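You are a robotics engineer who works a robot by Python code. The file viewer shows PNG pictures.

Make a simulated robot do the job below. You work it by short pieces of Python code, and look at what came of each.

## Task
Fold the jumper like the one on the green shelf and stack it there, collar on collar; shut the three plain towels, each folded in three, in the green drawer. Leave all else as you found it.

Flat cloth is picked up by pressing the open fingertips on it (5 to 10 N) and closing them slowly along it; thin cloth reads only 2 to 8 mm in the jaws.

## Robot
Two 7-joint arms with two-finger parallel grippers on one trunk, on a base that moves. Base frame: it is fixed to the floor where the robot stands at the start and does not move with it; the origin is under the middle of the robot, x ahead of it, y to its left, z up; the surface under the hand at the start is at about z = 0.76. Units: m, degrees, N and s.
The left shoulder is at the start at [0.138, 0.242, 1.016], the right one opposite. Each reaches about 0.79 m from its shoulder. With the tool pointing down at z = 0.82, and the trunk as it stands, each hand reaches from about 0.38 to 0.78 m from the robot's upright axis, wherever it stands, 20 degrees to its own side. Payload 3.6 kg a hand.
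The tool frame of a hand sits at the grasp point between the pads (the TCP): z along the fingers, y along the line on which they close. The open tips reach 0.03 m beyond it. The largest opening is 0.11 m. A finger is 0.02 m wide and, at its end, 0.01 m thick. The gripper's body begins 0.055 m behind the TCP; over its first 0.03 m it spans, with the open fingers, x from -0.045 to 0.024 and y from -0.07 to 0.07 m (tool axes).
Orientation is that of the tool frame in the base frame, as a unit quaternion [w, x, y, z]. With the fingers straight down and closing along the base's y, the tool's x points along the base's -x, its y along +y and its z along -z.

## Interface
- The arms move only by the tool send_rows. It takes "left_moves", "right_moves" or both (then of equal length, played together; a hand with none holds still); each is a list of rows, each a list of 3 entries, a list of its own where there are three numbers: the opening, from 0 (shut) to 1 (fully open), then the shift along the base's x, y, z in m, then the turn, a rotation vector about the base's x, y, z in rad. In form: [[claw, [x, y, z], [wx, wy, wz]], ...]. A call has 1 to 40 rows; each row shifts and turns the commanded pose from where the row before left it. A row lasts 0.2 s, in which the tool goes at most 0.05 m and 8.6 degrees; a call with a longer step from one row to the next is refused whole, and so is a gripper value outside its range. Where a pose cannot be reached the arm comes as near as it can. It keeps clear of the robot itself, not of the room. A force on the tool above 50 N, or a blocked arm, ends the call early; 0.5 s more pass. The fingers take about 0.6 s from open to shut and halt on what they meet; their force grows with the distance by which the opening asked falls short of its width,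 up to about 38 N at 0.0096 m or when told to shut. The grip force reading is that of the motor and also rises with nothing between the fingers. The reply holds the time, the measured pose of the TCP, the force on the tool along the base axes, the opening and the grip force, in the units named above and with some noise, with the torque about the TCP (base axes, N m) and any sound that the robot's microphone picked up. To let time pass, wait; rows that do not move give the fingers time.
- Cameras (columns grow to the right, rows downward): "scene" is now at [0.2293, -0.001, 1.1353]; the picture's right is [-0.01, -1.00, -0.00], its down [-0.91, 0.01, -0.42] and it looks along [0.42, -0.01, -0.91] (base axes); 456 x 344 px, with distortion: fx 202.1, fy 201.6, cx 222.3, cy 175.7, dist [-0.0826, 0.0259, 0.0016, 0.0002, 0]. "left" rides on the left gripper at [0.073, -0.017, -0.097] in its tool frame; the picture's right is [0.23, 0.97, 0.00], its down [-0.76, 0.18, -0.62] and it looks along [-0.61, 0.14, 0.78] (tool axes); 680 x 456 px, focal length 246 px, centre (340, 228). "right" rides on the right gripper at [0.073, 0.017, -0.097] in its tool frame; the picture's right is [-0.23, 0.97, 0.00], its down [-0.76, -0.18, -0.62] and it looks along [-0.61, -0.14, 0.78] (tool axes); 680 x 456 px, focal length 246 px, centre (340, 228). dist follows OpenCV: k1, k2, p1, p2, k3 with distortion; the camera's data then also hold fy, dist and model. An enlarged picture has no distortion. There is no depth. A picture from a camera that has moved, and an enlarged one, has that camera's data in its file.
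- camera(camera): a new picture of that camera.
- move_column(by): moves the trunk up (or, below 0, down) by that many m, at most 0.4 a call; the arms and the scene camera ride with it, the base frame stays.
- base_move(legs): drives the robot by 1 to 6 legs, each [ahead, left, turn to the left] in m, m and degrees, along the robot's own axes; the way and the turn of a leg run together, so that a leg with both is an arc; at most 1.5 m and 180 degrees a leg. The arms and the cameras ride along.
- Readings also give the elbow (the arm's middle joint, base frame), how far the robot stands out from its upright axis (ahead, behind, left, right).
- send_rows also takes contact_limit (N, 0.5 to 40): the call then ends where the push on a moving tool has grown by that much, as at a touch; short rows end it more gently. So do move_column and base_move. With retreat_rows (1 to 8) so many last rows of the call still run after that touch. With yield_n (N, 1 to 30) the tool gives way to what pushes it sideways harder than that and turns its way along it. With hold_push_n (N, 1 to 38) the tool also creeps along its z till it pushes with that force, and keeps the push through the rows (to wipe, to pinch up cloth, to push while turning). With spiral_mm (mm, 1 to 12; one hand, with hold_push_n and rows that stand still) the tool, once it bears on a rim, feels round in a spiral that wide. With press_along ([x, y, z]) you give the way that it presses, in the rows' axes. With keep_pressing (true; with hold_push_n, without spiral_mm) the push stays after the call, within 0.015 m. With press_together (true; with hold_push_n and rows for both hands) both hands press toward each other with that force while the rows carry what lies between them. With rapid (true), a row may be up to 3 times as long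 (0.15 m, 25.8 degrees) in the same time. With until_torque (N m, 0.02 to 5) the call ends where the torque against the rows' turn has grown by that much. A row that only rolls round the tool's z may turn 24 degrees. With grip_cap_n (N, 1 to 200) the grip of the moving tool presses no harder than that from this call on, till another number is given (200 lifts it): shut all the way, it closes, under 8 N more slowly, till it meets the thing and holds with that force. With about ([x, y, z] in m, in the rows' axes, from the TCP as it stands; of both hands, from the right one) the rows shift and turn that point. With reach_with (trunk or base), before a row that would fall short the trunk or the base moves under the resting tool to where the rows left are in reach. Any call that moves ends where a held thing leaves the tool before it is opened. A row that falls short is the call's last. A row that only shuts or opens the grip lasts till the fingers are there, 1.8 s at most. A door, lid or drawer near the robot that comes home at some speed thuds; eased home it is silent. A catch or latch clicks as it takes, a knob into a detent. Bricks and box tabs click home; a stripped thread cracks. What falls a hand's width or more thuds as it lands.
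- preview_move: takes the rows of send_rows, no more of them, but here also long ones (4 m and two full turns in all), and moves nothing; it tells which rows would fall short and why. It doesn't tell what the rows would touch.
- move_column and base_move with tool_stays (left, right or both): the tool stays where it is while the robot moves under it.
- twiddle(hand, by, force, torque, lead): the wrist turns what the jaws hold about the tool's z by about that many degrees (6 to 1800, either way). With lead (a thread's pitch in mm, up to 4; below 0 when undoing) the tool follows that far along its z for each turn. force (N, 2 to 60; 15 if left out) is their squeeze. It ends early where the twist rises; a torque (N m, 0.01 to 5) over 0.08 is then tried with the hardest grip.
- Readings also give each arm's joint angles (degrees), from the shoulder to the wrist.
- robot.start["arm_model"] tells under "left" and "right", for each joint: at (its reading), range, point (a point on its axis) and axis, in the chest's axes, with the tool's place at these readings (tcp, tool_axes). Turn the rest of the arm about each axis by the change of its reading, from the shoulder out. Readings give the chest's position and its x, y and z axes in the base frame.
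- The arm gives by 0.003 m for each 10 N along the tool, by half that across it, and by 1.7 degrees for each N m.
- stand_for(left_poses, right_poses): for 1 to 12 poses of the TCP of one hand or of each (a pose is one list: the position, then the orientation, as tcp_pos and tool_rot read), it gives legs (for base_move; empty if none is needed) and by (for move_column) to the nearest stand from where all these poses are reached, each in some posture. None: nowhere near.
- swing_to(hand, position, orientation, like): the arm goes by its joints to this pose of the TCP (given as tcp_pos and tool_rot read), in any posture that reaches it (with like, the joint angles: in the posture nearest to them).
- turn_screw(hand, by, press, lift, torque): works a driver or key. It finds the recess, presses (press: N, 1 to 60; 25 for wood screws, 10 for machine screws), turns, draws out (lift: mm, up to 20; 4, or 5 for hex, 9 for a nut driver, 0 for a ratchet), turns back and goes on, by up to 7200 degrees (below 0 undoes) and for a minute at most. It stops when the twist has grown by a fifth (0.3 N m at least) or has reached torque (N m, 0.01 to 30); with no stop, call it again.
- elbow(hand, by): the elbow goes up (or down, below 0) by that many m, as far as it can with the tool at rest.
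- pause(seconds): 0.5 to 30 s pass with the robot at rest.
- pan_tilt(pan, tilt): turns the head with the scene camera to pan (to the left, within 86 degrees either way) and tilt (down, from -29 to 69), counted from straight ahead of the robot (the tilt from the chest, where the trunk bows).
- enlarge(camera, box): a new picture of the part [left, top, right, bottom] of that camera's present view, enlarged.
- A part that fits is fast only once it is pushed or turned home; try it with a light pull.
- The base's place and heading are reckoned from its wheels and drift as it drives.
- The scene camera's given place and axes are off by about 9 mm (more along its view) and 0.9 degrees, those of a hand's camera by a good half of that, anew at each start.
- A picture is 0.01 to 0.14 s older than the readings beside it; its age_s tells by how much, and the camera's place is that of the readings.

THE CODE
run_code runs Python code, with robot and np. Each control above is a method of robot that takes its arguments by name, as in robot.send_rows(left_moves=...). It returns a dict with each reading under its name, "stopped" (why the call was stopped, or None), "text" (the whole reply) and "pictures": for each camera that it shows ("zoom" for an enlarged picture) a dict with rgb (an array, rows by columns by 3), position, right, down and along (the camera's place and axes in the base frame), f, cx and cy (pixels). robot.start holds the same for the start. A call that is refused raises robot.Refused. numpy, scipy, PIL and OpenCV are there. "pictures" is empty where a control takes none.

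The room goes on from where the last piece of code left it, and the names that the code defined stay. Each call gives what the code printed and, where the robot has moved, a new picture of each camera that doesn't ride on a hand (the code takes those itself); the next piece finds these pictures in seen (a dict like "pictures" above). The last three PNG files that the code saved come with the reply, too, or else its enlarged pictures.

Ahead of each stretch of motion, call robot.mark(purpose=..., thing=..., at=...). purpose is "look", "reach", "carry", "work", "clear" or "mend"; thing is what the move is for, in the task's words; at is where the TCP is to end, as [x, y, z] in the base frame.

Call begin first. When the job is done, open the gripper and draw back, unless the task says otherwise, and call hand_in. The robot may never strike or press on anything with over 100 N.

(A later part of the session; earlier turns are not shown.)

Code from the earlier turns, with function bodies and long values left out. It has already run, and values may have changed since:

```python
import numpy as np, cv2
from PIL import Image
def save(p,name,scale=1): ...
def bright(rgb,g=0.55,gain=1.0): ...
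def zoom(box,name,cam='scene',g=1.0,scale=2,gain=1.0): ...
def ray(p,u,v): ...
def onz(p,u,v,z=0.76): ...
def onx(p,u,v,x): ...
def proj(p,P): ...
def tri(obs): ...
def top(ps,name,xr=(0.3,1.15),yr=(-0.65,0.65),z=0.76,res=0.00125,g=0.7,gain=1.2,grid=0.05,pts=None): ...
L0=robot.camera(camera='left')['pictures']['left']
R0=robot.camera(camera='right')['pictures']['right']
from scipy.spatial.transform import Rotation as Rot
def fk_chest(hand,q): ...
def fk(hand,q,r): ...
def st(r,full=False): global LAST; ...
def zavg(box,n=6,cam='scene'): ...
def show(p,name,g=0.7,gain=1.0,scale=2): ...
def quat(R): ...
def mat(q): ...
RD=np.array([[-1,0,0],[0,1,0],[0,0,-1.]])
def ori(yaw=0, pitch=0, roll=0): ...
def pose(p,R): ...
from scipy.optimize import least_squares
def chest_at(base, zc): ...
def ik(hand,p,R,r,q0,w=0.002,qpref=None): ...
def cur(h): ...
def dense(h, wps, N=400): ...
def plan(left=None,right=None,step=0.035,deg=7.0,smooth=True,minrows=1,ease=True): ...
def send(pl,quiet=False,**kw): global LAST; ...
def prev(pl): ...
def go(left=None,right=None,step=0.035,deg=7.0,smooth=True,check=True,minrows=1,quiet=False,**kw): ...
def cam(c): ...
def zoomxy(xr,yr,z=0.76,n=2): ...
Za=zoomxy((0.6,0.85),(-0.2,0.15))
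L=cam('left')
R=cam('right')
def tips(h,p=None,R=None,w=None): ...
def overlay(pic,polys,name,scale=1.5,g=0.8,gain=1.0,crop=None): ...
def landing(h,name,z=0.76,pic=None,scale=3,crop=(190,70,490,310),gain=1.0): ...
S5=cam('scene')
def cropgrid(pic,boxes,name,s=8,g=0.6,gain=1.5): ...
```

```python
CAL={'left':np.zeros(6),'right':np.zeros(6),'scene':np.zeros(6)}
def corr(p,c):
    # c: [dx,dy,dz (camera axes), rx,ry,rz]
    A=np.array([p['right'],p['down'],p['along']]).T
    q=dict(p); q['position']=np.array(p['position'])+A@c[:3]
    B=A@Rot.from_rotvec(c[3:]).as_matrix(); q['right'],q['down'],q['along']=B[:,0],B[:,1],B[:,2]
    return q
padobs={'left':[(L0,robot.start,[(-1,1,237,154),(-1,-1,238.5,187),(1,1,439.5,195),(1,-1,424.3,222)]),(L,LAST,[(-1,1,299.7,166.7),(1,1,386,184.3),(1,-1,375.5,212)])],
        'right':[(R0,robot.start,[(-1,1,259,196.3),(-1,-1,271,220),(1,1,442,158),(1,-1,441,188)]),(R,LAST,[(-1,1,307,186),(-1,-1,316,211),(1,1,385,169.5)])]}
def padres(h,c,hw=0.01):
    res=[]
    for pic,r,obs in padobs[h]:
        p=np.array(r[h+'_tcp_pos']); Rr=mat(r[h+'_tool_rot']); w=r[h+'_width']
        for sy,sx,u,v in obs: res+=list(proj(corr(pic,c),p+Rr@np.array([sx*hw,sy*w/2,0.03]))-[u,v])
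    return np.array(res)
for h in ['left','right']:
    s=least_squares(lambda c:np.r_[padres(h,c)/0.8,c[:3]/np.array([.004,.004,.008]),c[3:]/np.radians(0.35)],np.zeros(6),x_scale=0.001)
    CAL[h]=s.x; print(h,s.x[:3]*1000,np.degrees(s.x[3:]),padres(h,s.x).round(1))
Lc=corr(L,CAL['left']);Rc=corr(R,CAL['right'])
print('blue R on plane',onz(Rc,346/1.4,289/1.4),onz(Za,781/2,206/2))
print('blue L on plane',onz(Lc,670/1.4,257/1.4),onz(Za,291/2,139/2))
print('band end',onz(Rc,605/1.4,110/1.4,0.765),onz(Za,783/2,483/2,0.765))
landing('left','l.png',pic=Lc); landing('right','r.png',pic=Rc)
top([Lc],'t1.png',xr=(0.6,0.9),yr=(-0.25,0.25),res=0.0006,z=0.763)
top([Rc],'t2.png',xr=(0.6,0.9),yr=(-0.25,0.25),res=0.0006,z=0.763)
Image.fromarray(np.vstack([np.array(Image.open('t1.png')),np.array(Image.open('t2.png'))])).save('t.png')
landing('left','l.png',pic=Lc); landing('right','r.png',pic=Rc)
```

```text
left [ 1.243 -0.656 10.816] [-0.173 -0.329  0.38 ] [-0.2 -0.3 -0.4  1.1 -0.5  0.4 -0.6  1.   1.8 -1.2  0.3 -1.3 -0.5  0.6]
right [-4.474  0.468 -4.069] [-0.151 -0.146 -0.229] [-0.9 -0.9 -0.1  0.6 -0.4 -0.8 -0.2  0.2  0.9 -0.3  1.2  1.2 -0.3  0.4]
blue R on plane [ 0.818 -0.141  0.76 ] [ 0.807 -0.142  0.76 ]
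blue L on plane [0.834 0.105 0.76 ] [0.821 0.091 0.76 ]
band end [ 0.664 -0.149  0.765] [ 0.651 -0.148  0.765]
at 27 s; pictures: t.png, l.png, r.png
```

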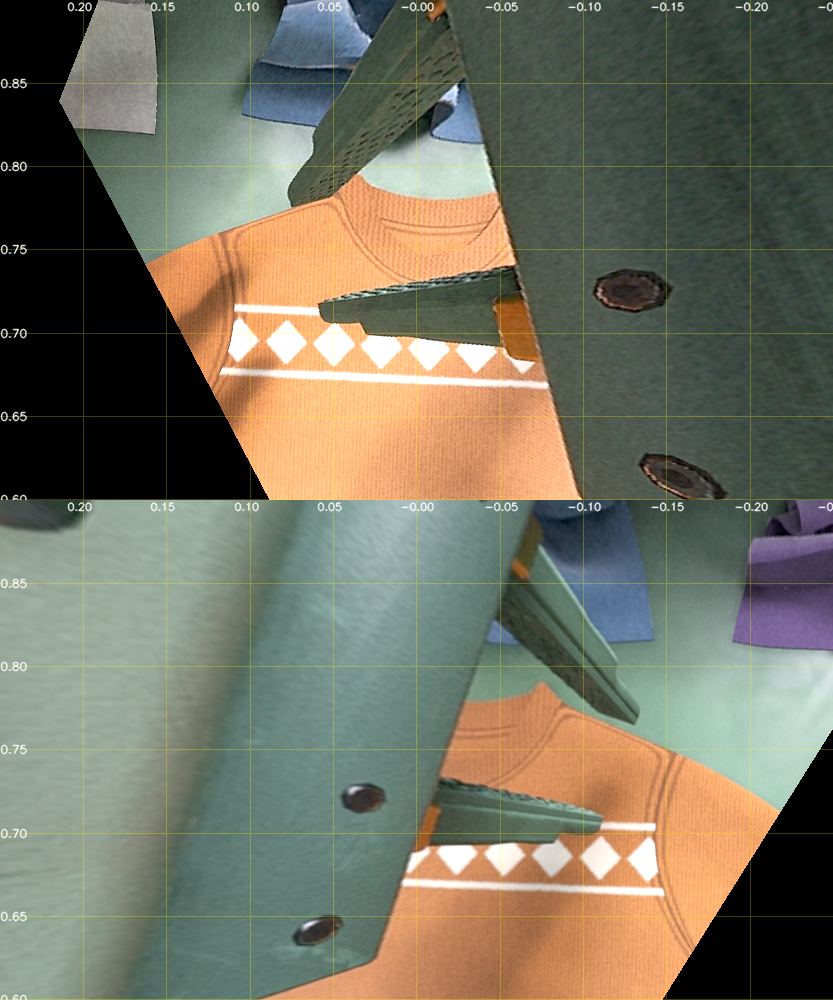

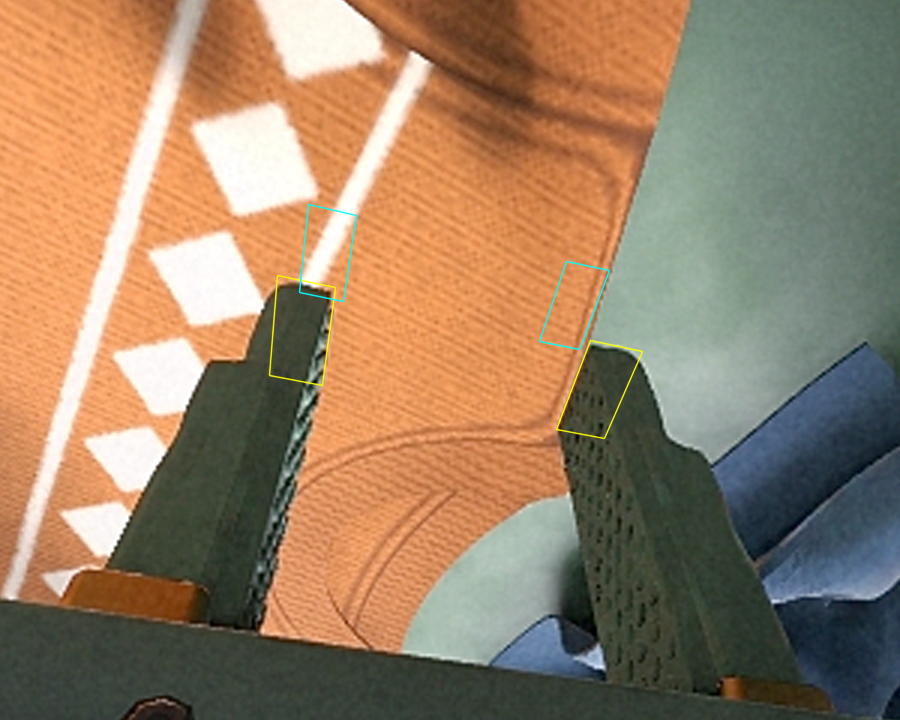

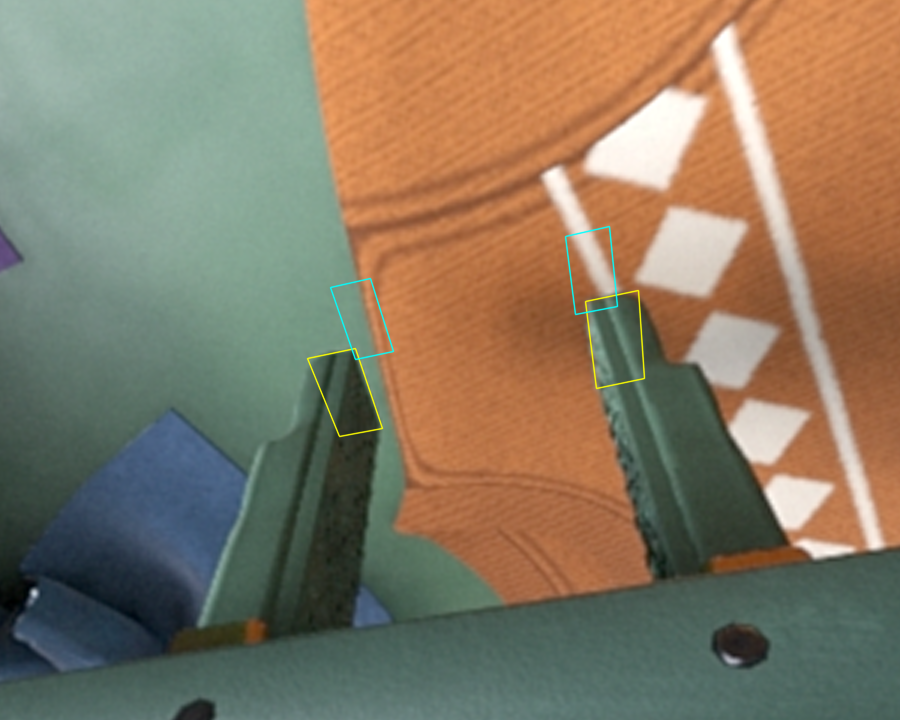

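```python
def cam(c,raw=False):
    p=robot.camera(camera=c)['pictures'][c]
    return p if raw else corr(p,CAL[c])
Z0=[0,0,0]
r=go(left=[([0.756,0.078,0.812],ori(-72),0.38),([0.756,0.078,0.798],None,0.38)],
     right=[([0.745,-0.119,0.812],ori(68),0.38),([0.745,-0.119,0.798],None,0.38)],step=0.012)
r=send({'left_moves':[[0.38,Z0,Z0]]*5,'right_moves':[[0.38,Z0,Z0]]*5},hold_push_n=7)
L=cam('left');R=cam('right')
def pair(name='lr.png',crop=(190,60,490,300),s=2.2,g=0.8,gain=1.2,hs=('left','right')):
    ims=[cv2.resize(bright(cam(h)['rgb'][crop[1]:crop[3],crop[0]:crop[2]],g,gain),None,fx=s,fy=s,interpolation=cv2.INTER_CUBIC) for h in hs]
    Image.fromarray(np.hstack(ims)).save(name)
pair()
```

```text
4 rows: every row is in reach
stop: None t 28.4 base [0.1148, -0.1072, 0.1] out [0.7, 0.28, 0.39, 0.3] chest [0.1929, -0.1105, 1.1235]
  left [0.7566, 0.0777, 0.7982] [-0.002, 0.588, 0.809, -0.002] F [0.1, 0.2, -0.2] w 0.0414 g 0.1 q [98.4, 18.5, -113.0, 53.4, 125.5, -81.4, -15.2] el [0.5161, 0.203, 1.088]
  right [0.7451, -0.1193, 0.798] [0.001, -0.561, 0.828, 0.001] F [0.2, 0.3, 0.2] w 0.0423 g 0.0 q [88.8, -9.9, -92.1, 27.7, 111.8, -93.9, -1.9] el [0.5049, -0.271, 1.049]
  extra {"left joints allow a turn about the tool's z of": [160.0, -200.0], "right joints allow a turn about the tool's z of": [180.0, -170.0]}
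stop: None t 29.8 base [0.1148, -0.1072, 0.1] out [0.7, 0.28, 0.39, 0.3] chest [0.192, -0.1109, 1.1237]
  left [0.7567, 0.078, 0.7882] [-0.002, 0.589, 0.808, -0.002] F [-0.1, 1.4, 8.1] w 0.0414 g 0.1 q [96.8, 17.8, -112.6, 51.5, 124.9, -80.8, -16.4] el [0.5159, 0.1991, 1.08]
  right [0.7449, -0.1197, 0.7899] [0.001, -0.561, 0.828, 0.002] F [1.3, 0.1, 7.8] w 0.042 g 0.1 q [87.8, -11.6, -91.7, 23.7, 111.1, -92.8, -4.6] el [0.5021, -0.262, 1.0449]
  extra {'left_mean force': [0.38, 0.57, 2.51], 'right_mean force': [0.59, 0.12, 3.01], "left joints allow a turn about the tool's z of": [160.0, -200.0], "right joints allow a turn about the tool's z of": [180.0, -170.0]}
at 30 s; pictures: scene, lr.png
```

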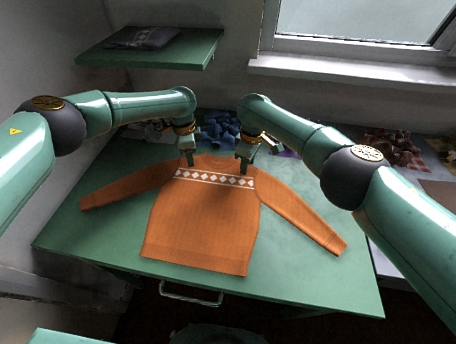

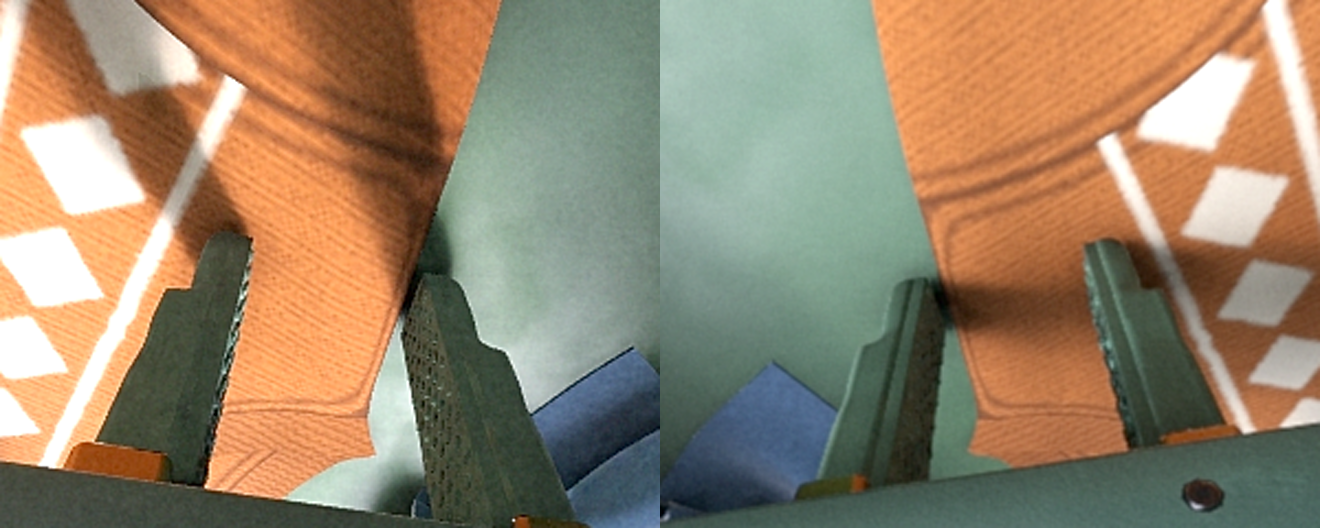

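```python
def closerows(g0,dg=0.045,shift=None,tail=2):
    n=int(np.ceil((g0-0.11)/dg)); gs=list(np.linspace(g0,0.11,n+1)[1:])+[0.0]*(1+tail)
    rows=[]; gp=g0
    for g in gs:
        d=Z0 if shift is None else [float(v) for v in np.array(shift)*(gp-g)/g0]
        rows.append([float(g),d,Z0]); gp=g
    return rows
r=send({'left_moves':closerows(0.38),'right_moves':closerows(0.38)},hold_push_n=7)
pair()
```

```text
stop: None t 38.2 base [0.1148, -0.1072, 0.1] out [0.7, 0.28, 0.39, 0.3] chest [0.1918, -0.1109, 1.1235]
  left [0.7555, 0.0765, 0.7883] [0.002, 0.587, 0.81, -0.002] F [-1.7, -1.1, 8.0] w 0.0042 g 6.8 q [96.9, 18.2, -112.4, 52.5, 124.3, -80.3, -15.9] el [0.5148, 0.202, 1.0808]
  right [0.7447, -0.1187, 0.79] [0.0, -0.562, 0.827, 0.003] F [0.3, 1.4, 4.9] w 0.0034 g 8.2 q [87.7, -12.3, -90.9, 22.3, 110.7, -93.1, -5.3] el [0.5001, -0.2581, 1.045]
  extra {'left_mean force': [-1.17, -0.98, 6.95], 'right_mean force': [-0.51, 1.32, 6.98], "left joints allow a turn about the tool's z of": [160.0, -200.0], "right joints allow a turn about the tool's z of": [180.0, -170.0]}
at 38 s; pictures: scene, lr.png
```

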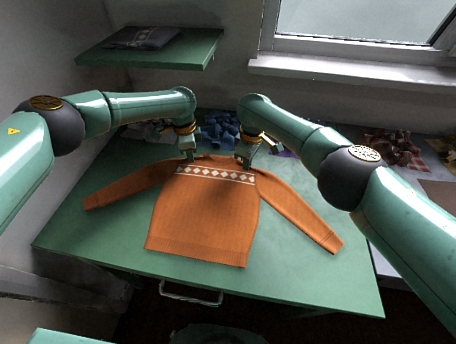

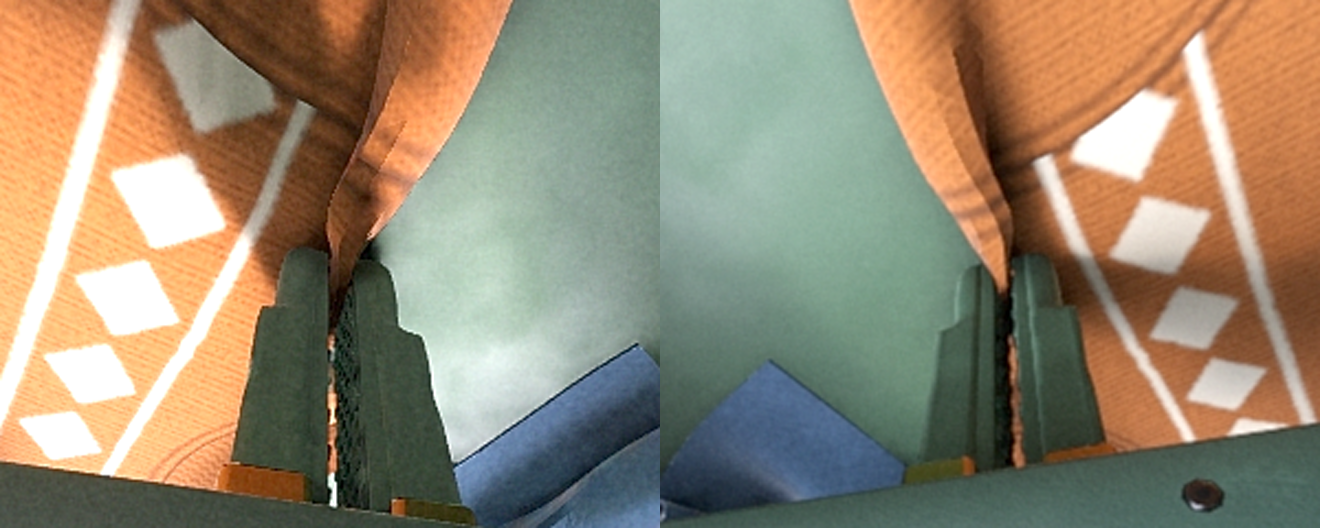

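```python
def orib(yaw=0,pitch=0,roll=0,yaw2=0):
    return Rot.from_euler('z',yaw2,degrees=True).as_matrix()@Rot.from_euler('x',roll,degrees=True).as_matrix()@Rot.from_euler('y',-pitch,degrees=True).as_matrix()@Rot.from_euler('z',yaw,degrees=True).as_matrix()@RD
robot.mark(purpose='work',thing='jumper (turn it face down)',at=[0.60,-0.14,1.05])
r=go(left=[([0.745,0.075,0.83],orib(-76),0),([0.66,0.065,0.96],orib(-90,10),0),([0.60,0.055,1.04],orib(-98,15),0)],
     right=[([0.735,-0.121,0.83],orib(73),0),([0.655,-0.133,0.96],orib(90,10),0),([0.60,-0.143,1.04],orib(98,15),0)],step=0.025,deg=5)
pair(crop=(0,0,680,456),s=1)
save(cam('scene'),'s.png',2)
```

```text
13 rows: every row is in reach
stop: None t 41.3 base [0.1148, -0.1072, 0.1] out [0.53, 0.28, 0.5, 0.37] chest [0.1934, -0.1107, 1.1231]
  left [0.6008, 0.0563, 1.0362] [0.083, 0.749, 0.65, 0.098] F [-0.2, -1.7, -0.7] w 0.0042 g 6.4 q [135.0, 41.6, -109.4, 117.6, 126.5, -93.1, 2.6] el [0.4299, 0.317, 1.2471]
  right [0.6009, -0.1443, 1.0369] [-0.087, 0.748, -0.651, 0.098] F [0.1, 2.0, 0.0] w 0.0034 g 8.2 q [118.0, 19.4, -89.0, 105.3, 126.9, -110.7, 23.7] el [0.503, -0.4298, 1.2031]
  extra {"left joints allow a turn about the tool's z of": [220.0, -190.0], "right joints allow a turn about the tool's z of": [200.0, -230.0]}
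at 42 s; pictures: scene, lr.png, s.png
```

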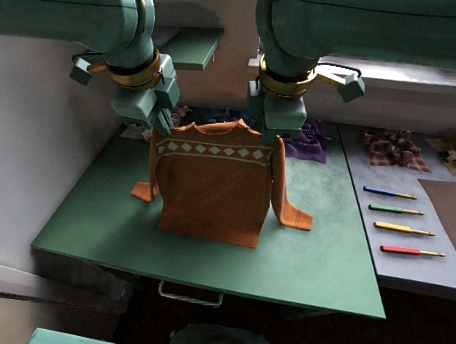

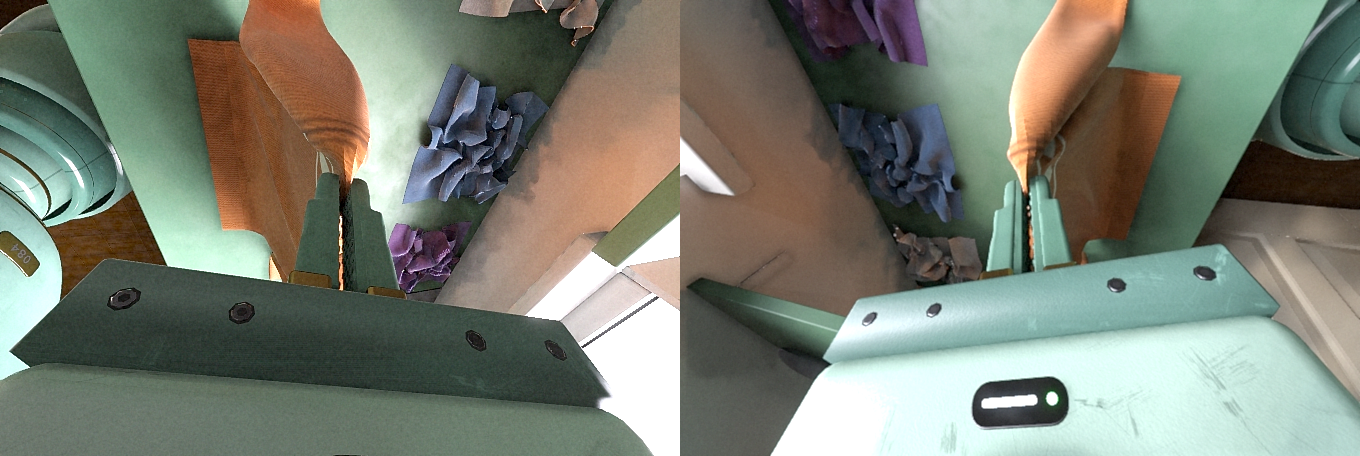

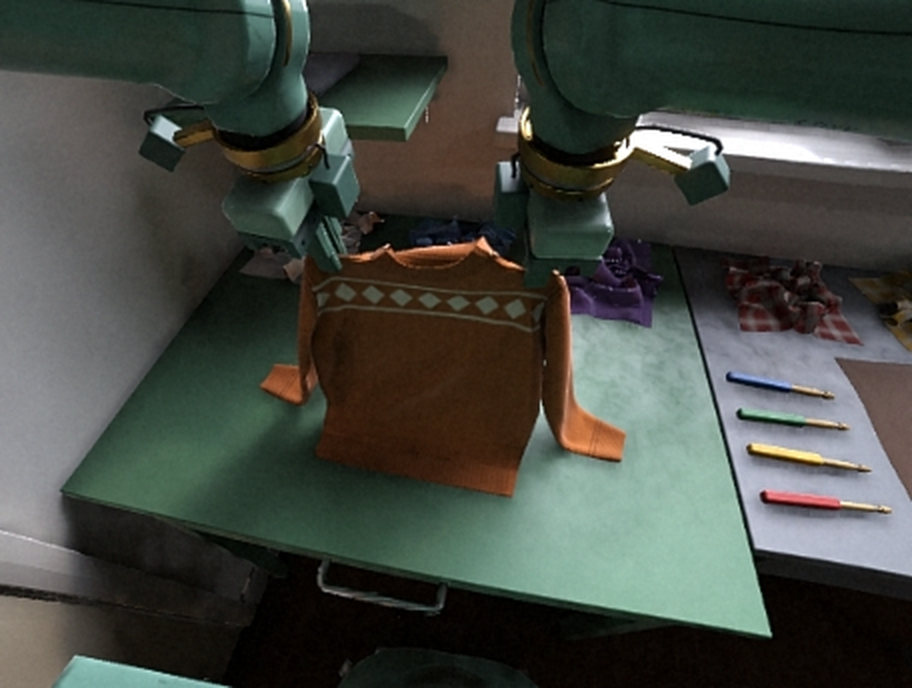

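```python
r=go(left=[([0.62,0.03,1.12],orib(-98,28),0),([0.735,-0.022,1.145],orib(-95,48),0)],
     right=[([0.62,-0.167,1.12],orib(98,28),0),([0.735,-0.219,1.145],orib(95,48),0)],step=0.02,deg=5)
r=robot.base_move(legs=[[-0.135,-0.055,0]],tool_stays='both'); st(r)
pair(crop=(0,0,680,456),s=1)
save(cam('scene'),'s.png',2)
```

```text
12 rows: every row is in reach
stop: None t 45.6 base [0.1148, -0.1072, 0.1] out [0.65, 0.28, 0.41, 0.43] chest [0.1943, -0.1106, 1.1206]
  left [0.7354, -0.0218, 1.1444] [0.273, 0.672, 0.619, 0.302] F [-0.2, -1.4, -0.8] w 0.0042 g 6.4 q [135.7, 25.0, -104.4, 98.0, 98.1, -86.1, 7.7] el [0.4639, 0.2361, 1.2731]
  right [0.7346, -0.219, 1.1445] [-0.274, 0.674, -0.616, 0.302] F [0.1, 1.3, -0.5] w 0.0034 g 8.0 q [117.3, 28.6, -80.6, 99.6, 94.1, -106.3, 7.6] el [0.4881, -0.478, 1.1959]
  extra {"left joints allow a turn about the tool's z of": [180.0, -170.0], "right joints allow a turn about the tool's z of": [160.0, -180.0]}
stop: None t 49.6 base [-0.015, -0.1641, 0.0] out [0.79, 0.28, 0.38, 0.31] chest [0.0588, -0.1656, 1.1229]
  left [0.7353, -0.0207, 1.1438] [0.272, 0.672, 0.618, 0.303] F [-0.3, -1.6, -0.6] w 0.0042 g 6.8 q [123.3, 18.7, -99.4, 61.3, 94.7, -74.3, -25.5] el [0.364, 0.1481, 1.225]
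  right [0.7359, -0.2175, 1.1445] [-0.275, 0.674, -0.615, 0.302] F [0.2, 1.4, -0.3] w 0.0034 g 7.9 q [113.4, 3.2, -77.3, 48.7, 80.6, -87.0, -23.5] el [0.3832, -0.3971, 1.1859]
at 50 s; pictures: scene, lr.png, s.png
```

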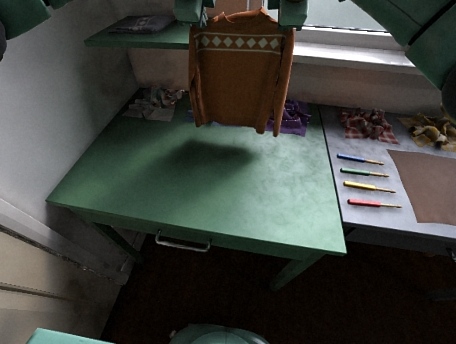

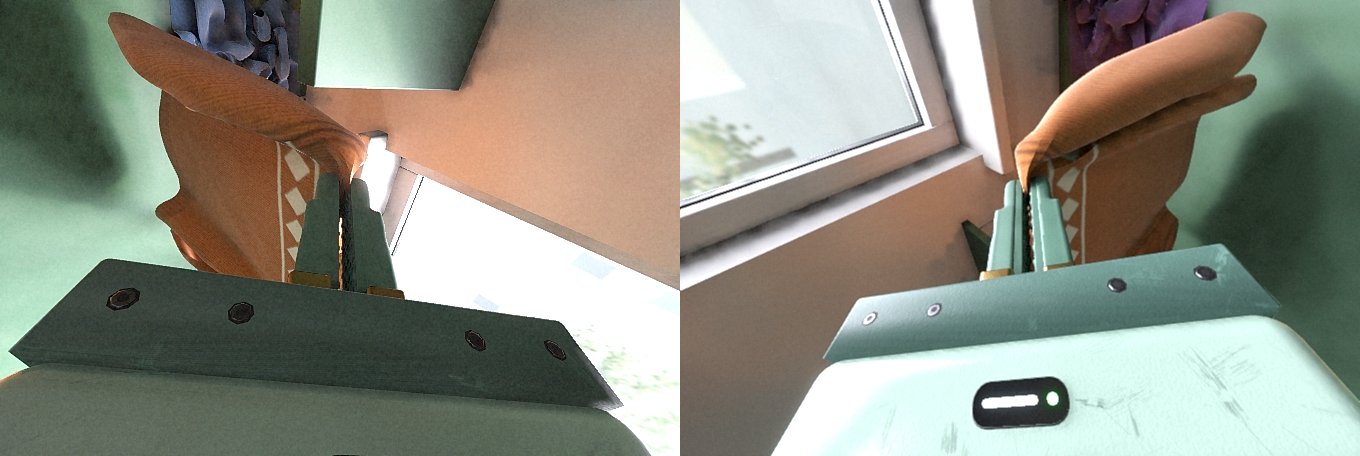

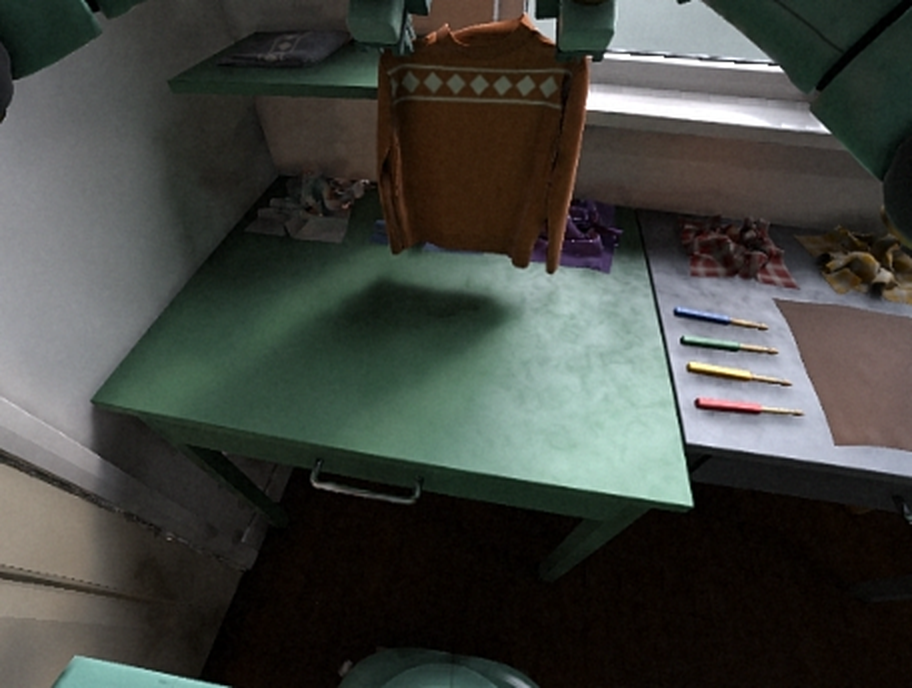

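```python
Z=zavg([150,0,330,145],n=3); show(Z,'z1.png',0.7,2.2)
pair(crop=(0,0,680,300),s=1,gain=1.3)
L=cam('left');R=cam('right')
print('R cuff',tri([(R,1262-680,18),(corr(cam('scene',True),CAL['scene']),553/2,272/2)]))
print('R hem',tri([(R,1252-680,78),(corr(cam('scene',True),CAL['scene']),520/2,267/2)]))
```

```text
R cuff (array([ 0.746, -0.271,  0.78 ]), [0.0002, 0.0002])
R hem (array([ 0.733, -0.214,  0.793]), [0.0034, 0.0034])
at 50 s; pictures: z1.png, lr.png
```

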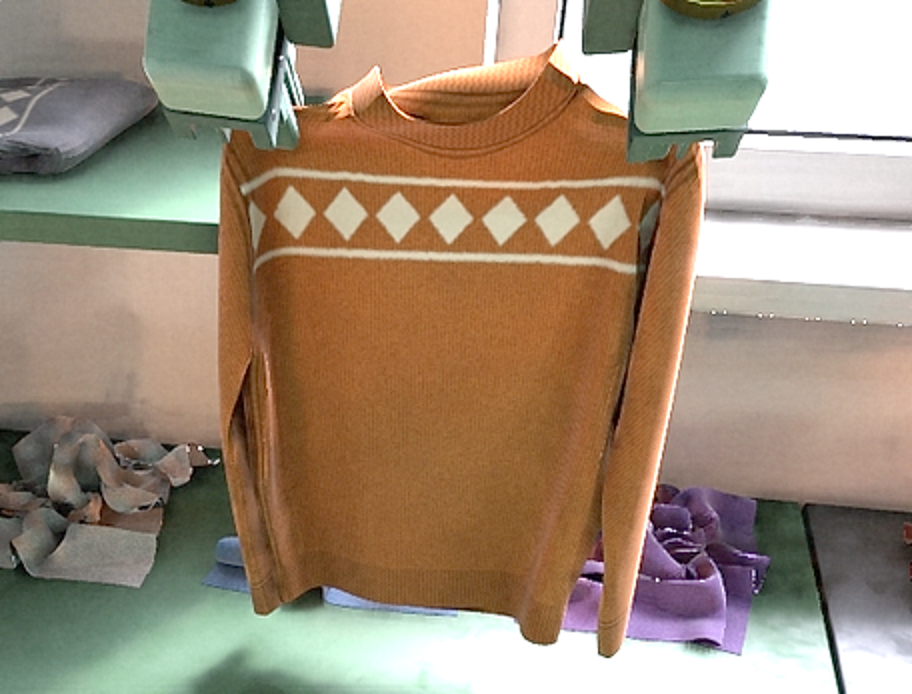

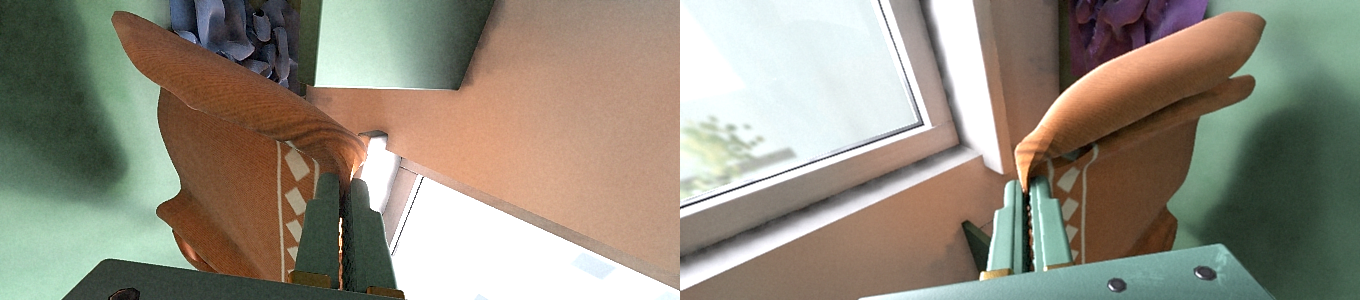

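```python
robot.mark(purpose='work',thing='jumper (lay it face down)',at=[0.415,-0.22,0.795])
W=[(0.745,1.125),(0.728,1.098),(0.68,1.055),(0.55,0.93)]
r=go(left=[([x,-0.021,z],orib(-92,48),0) for x,z in W],right=[([x,-0.218,z],orib(92,48),0) for x,z in W],step=0.018)
pair(crop=(0,0,680,456),s=1)
Z=zoomxy((0.45,0.85),(-0.35,0.1)); show(Z,'z1.png',0.8,1.3)
```

```text
18 rows: every row is in reach
stop: None t 54.2 base [-0.015, -0.164, 0.0] out [0.6, 0.28, 0.48, 0.4] chest [0.0583, -0.1656, 1.1234]
  left [0.5496, -0.0213, 0.9306] [0.282, 0.658, 0.634, 0.292] F [-0.2, -1.2, -0.3] w 0.0042 g 6.6 q [112.4, 37.3, -114.0, 120.3, 61.6, -84.2, 31.6] el [0.34, 0.2439, 1.1551]
  right [0.5493, -0.2177, 0.9301] [-0.285, 0.657, -0.634, 0.292] F [0.4, 1.4, -0.1] w 0.0034 g 8.4 q [93.9, 23.5, -92.6, 111.7, 65.8, -105.2, 32.3] el [0.3709, -0.5051, 1.076]
  extra {"left joints allow a turn about the tool's z of": [220.0, -220.0], "right joints allow a turn about the tool's z of": [200.0, -230.0]}
at 55 s; pictures: scene, lr.png, z1.png
```

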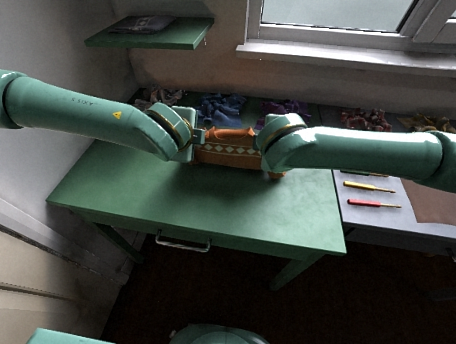

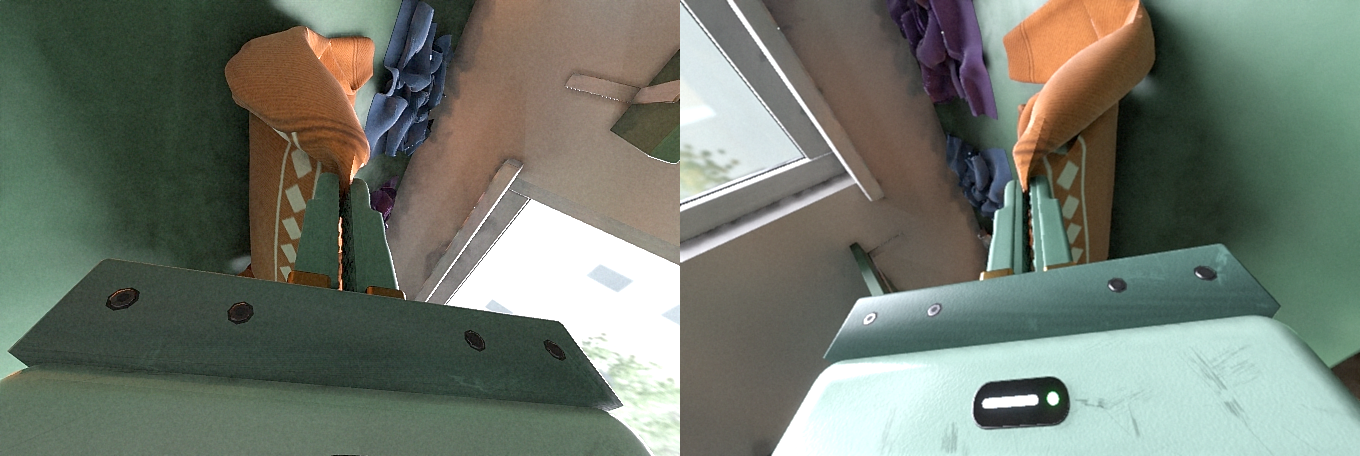

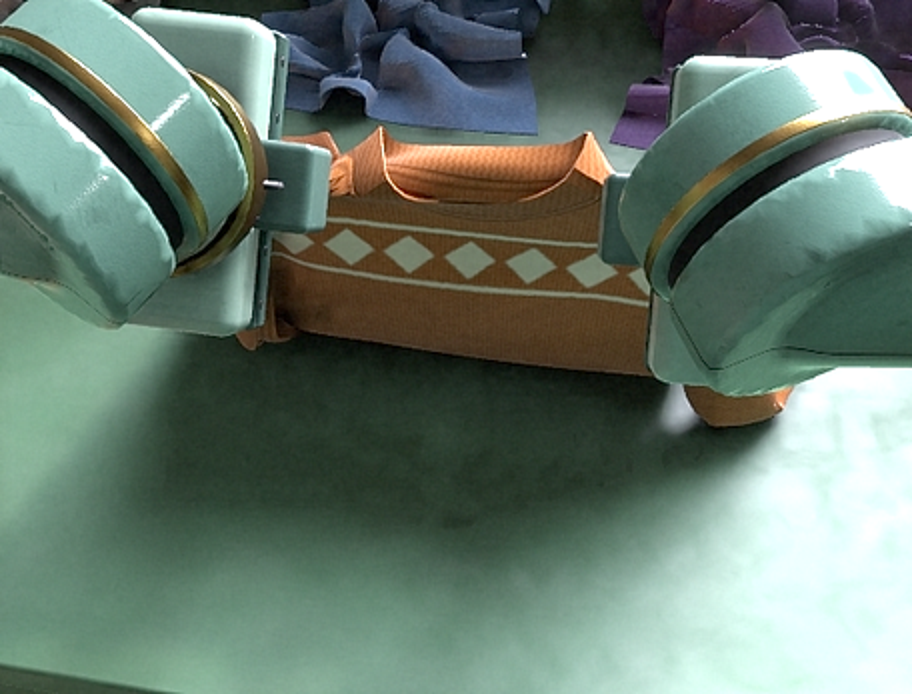

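```python
def sim(h,pl,r0=None):
    r0=LAST if r0 is None else r0
    p,R,_=cur(h); q=np.array(r0[h+'_joint angles'],float); out=[]
    for row in pl[h+'_moves']:
        p=p+np.array(row[1]); R=Rot.from_rotvec(row[2]).as_matrix()@R
        q,e,a,pts=ik(h,p,R,r0,q); out.append((q,e,pts))
    return out
W=[(0.47,0.85),(0.43,0.812),(0.405,0.797)]
pl=plan(left=[([x,-0.021,z],orib(-90,50),0) for x,z in W],right=[([x,-0.218,z],orib(90,50),0) for x,z in W],step=0.018)
s=sim('left',pl); print(s[-1][0],s[-1][2][3]); 
if prev(pl) and s[-1][2][3][1]<0.305:
    r=send(pl)
pair(crop=(0,0,680,456),s=1)
Z=zoomxy((0.35,0.85),(-0.35,0.1)); show(Z,'z1.png',0.8,1.3)
```

```text
[  86.641   35.102 -124.367  134.299   39.863 -113.106   64.841] [0.333 0.236 1.032]
12 rows: every row is in reach
stop: None t 57.4 base [-0.015, -0.164, 0.0] out [0.46, 0.28, 0.47, 0.39] chest [0.0583, -0.1656, 1.1232]
  left [0.4047, -0.0208, 0.7977] [0.297, 0.641, 0.64, 0.301] F [0.1, -1.5, 0.1] w 0.0042 g 6.6 q [87.0, 34.8, -124.7, 134.6, 40.5, -114.0, 65.5] el [0.3341, 0.2339, 1.0329]
  right [0.4043, -0.218, 0.7977] [-0.297, 0.642, -0.641, 0.299] F [0.4, 1.5, 0.0] w 0.0034 g 8.7 q [73.6, 20.8, -108.1, 125.1, 50.1, -127.3, 63.1] el [0.3371, -0.4931, 0.9671]
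  extra {"left joints allow a turn about the tool's z of": [260.0, -220.0], "right joints allow a turn about the tool's z of": [200.0, -270.0]}
at 57 s; pictures: scene, lr.png, z1.png
```

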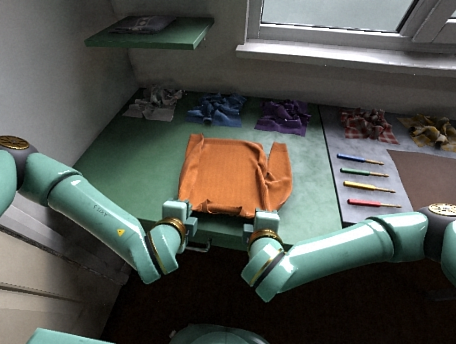

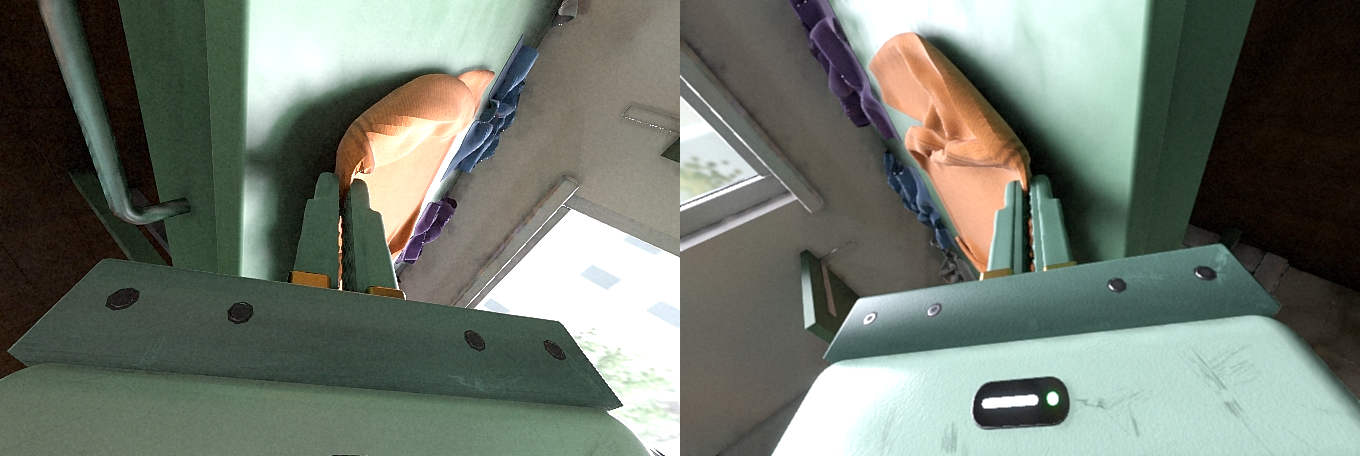

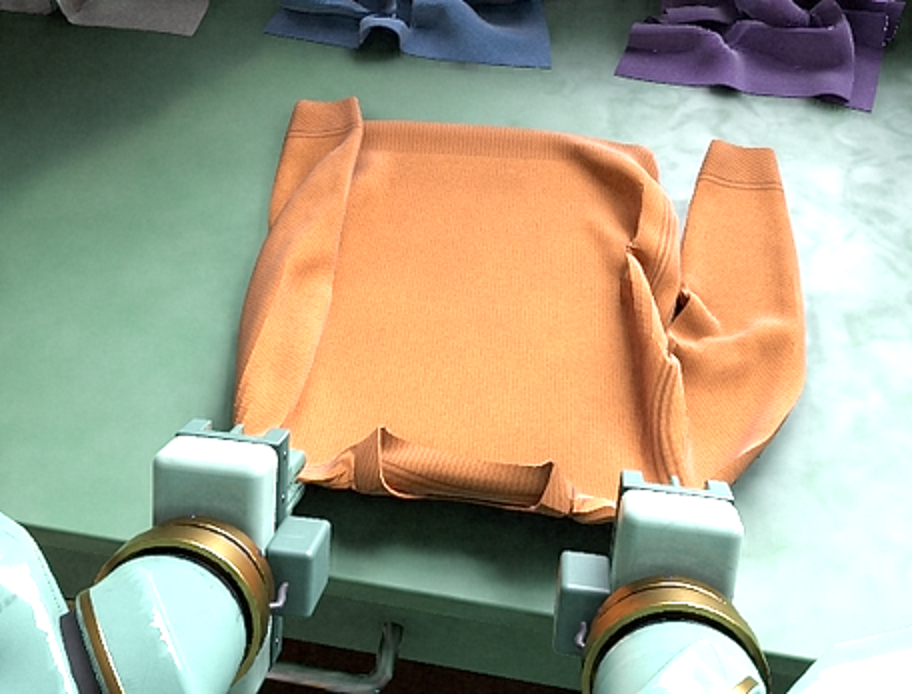

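```python
robot.mark(purpose='clear',thing='jumper',at=[0.40,-0.30,0.92])
r=go(left=[([0.403,-0.021,0.800],None,0.2)],right=[([0.403,-0.218,0.800],None,0.2)],minrows=3,quiet=True)
r=go(left=[([0.375,-0.021,0.812],None,0.25),([0.37,0.0,0.87],orib(-90,40),0.38),([0.42,0.07,0.93],orib(-90,20),0.38)],
     right=[([0.375,-0.218,0.812],None,0.25),([0.37,-0.245,0.87],orib(90,40),0.38),([0.42,-0.36,0.93],orib(90,20),0.38)],step=0.025)
CAL['scene']=np.zeros(6)
Z=zoomxy((0.33,0.85),(-0.38,0.1)); show(Z,'z1.png',0.9,1.1)
top(Z,'t.png',xr=(0.33,0.85),yr=(-0.42,0.15),res=0.0007,z=0.763,g=0.9,gain=1.1)
```

```text
3 rows: every row is in reach
11 rows: left hand would fall short: row 3, 4, 5, 6, 7, 8 (row 3: joint 4 at its end (1 is at the shoulder); short by 0.008 m and 1.0 degrees; another posture of the arm reaches the last pose; with reach_with the robot looks for a place from which the rows are in reach)
Traceback (most recent call last):
  File "code27", line 4, in <module>
    r=go(left=[([0.375,-0.021,0.812],None,0.25),([0.37,0.0,0.87],orib(-90,40),0.38),([0.42,0.07,0.93],orib(-90,20),0.38)],
  File "code15", line 60, in go
    if check and not prev(pl): raise RuntimeError('not in reach')
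                               ^^^^^^^^^^^^^^^^^^^^^^^^^^^^^^^^^^
RuntimeError: not in reach
at 59 s; pictures: scene
```

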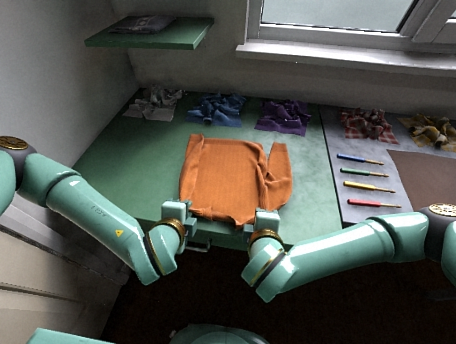

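```python
r=go(left=[([0.385,-0.021,0.812],orib(-90,44),0.25),([0.39,-0.01,0.85],orib(-90,26),0.3),([0.43,0.06,0.88],orib(-90,5),0.38)],
     right=[([0.385,-0.218,0.812],orib(90,44),0.25),([0.39,-0.235,0.85],orib(90,26),0.3),([0.43,-0.37,0.88],orib(90,5),0.38)],step=0.025)
Z=zoomxy((0.33,0.85),(-0.38,0.1)); show(Z,'z1.png',0.9,1.1)
top(Z,'t.png',xr=(0.33,0.85),yr=(-0.42,0.15),res=0.0007,z=0.763,g=0.9,gain=1.1)
pair(crop=(0,0,680,456),s=1)
```

```text
11 rows: every row is in reach
stop: None t 61.7 base [-0.015, -0.164, 0.0] out [0.5, 0.28, 0.54, 0.53] chest [0.0587, -0.1658, 1.1224]
  left [0.4304, 0.0596, 0.8801] [0.034, 0.706, 0.706, 0.031] F [0.2, 0.2, 0.1] w 0.0414 g 0.0 q [109.5, 53.9, -108.5, 123.0, 108.0, -89.4, 6.4] el [0.2839, 0.3111, 1.1362]
  right [0.4307, -0.37, 0.8794] [-0.03, 0.708, -0.705, 0.031] F [0.5, 0.5, 0.0] w 0.0414 g 0.1 q [82.1, 50.3, -76.1, 122.2, 111.4, -114.6, 17.1] el [0.287, -0.63, 1.0489]
  extra {"left joints allow a turn about the tool's z of": [180.0, -170.0], "right joints allow a turn about the tool's z of": [160.0, -210.0]}
at 62 s; pictures: scene, z1.png, t.png, lr.png
```

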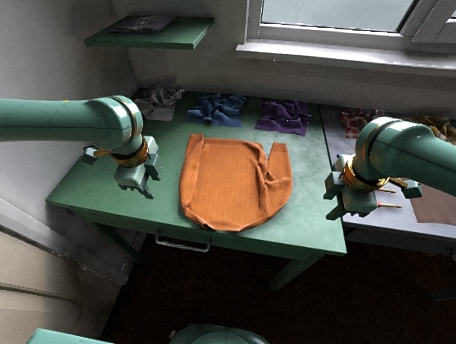

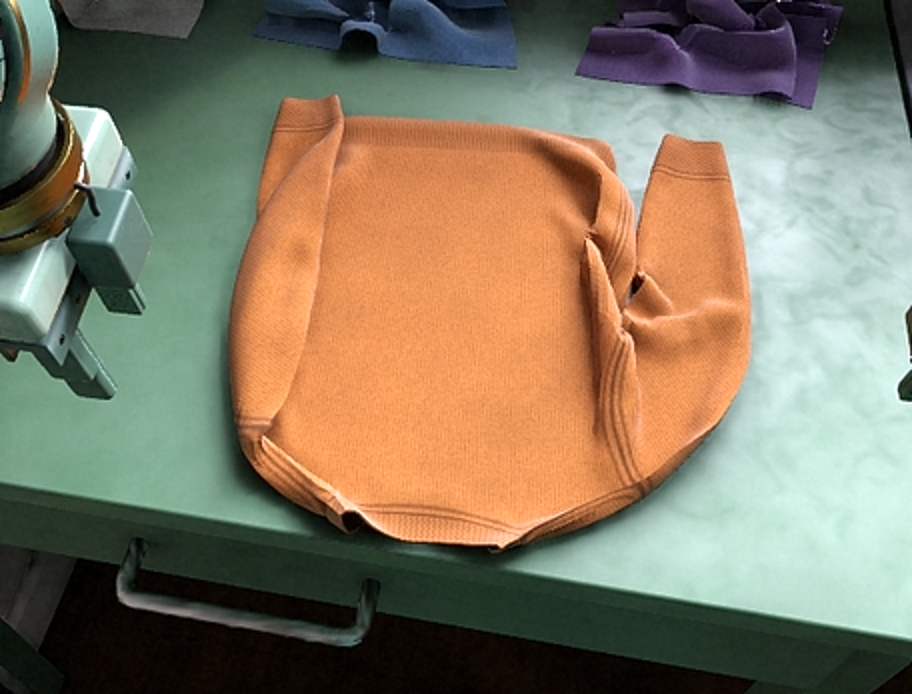

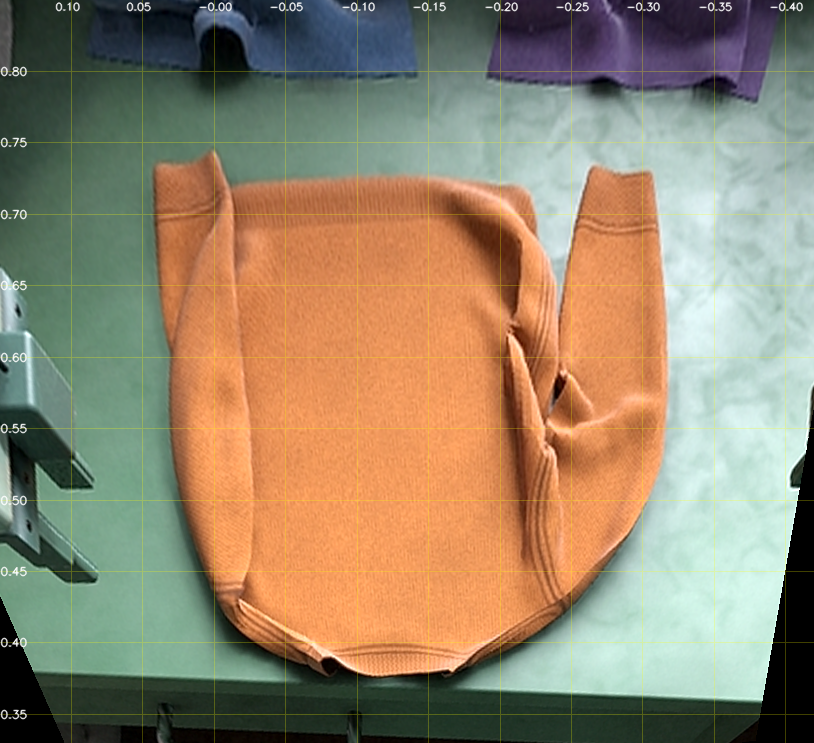

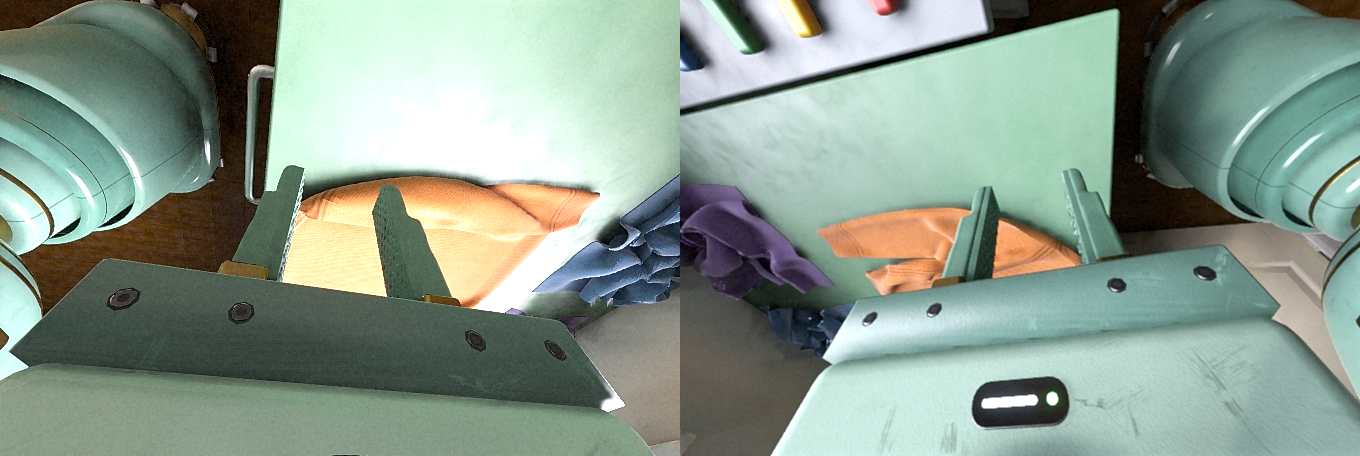

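```python
L=cam('left');R=cam('right'); S6=cam('scene',True); ST6=LAST
Zl=zavg([115,160,185,213],n=2); Zr=zavg([310,185,400,262],n=2)
overlay(Zl,[(a,(255,255,0)) for a in tips('left')],'a.png',scale=2,gain=1.6)
overlay(Zr,[(a,(255,255,0)) for a in tips('right')]+[(onz(R,1117-680,11)[None]+np.array([[0,0,0],[0.01,0,0],[0,0.01,0]]),(255,0,0))],'b.png',scale=2,gain=1.6)
print(onz(R,1117-680,11),[t.round(4) for t in tips('left')],[t.round(4) for t in tips('right')])
```

```text
[ 0.365 -0.443  0.76 ] [array([[0.412, 0.05 , 0.848],
       [0.412, 0.07 , 0.848],
       [0.403, 0.07 , 0.847],
       [0.403, 0.05 , 0.847]]), array([[0.454, 0.05 , 0.852],
       [0.454, 0.07 , 0.852],
       [0.464, 0.07 , 0.853],
       [0.464, 0.05 , 0.853]])] [array([[ 0.454, -0.36 ,  0.851],
       [ 0.454, -0.38 ,  0.851],
       [ 0.464, -0.38 ,  0.852],
       [ 0.464, -0.36 ,  0.852]]), array([[ 0.413, -0.36 ,  0.848],
       [ 0.413, -0.38 ,  0.848],
       [ 0.403, -0.38 ,  0.847],
       [ 0.403, -0.36 ,  0.847]])]
at 62 s; pictures: a.png, b.png
```

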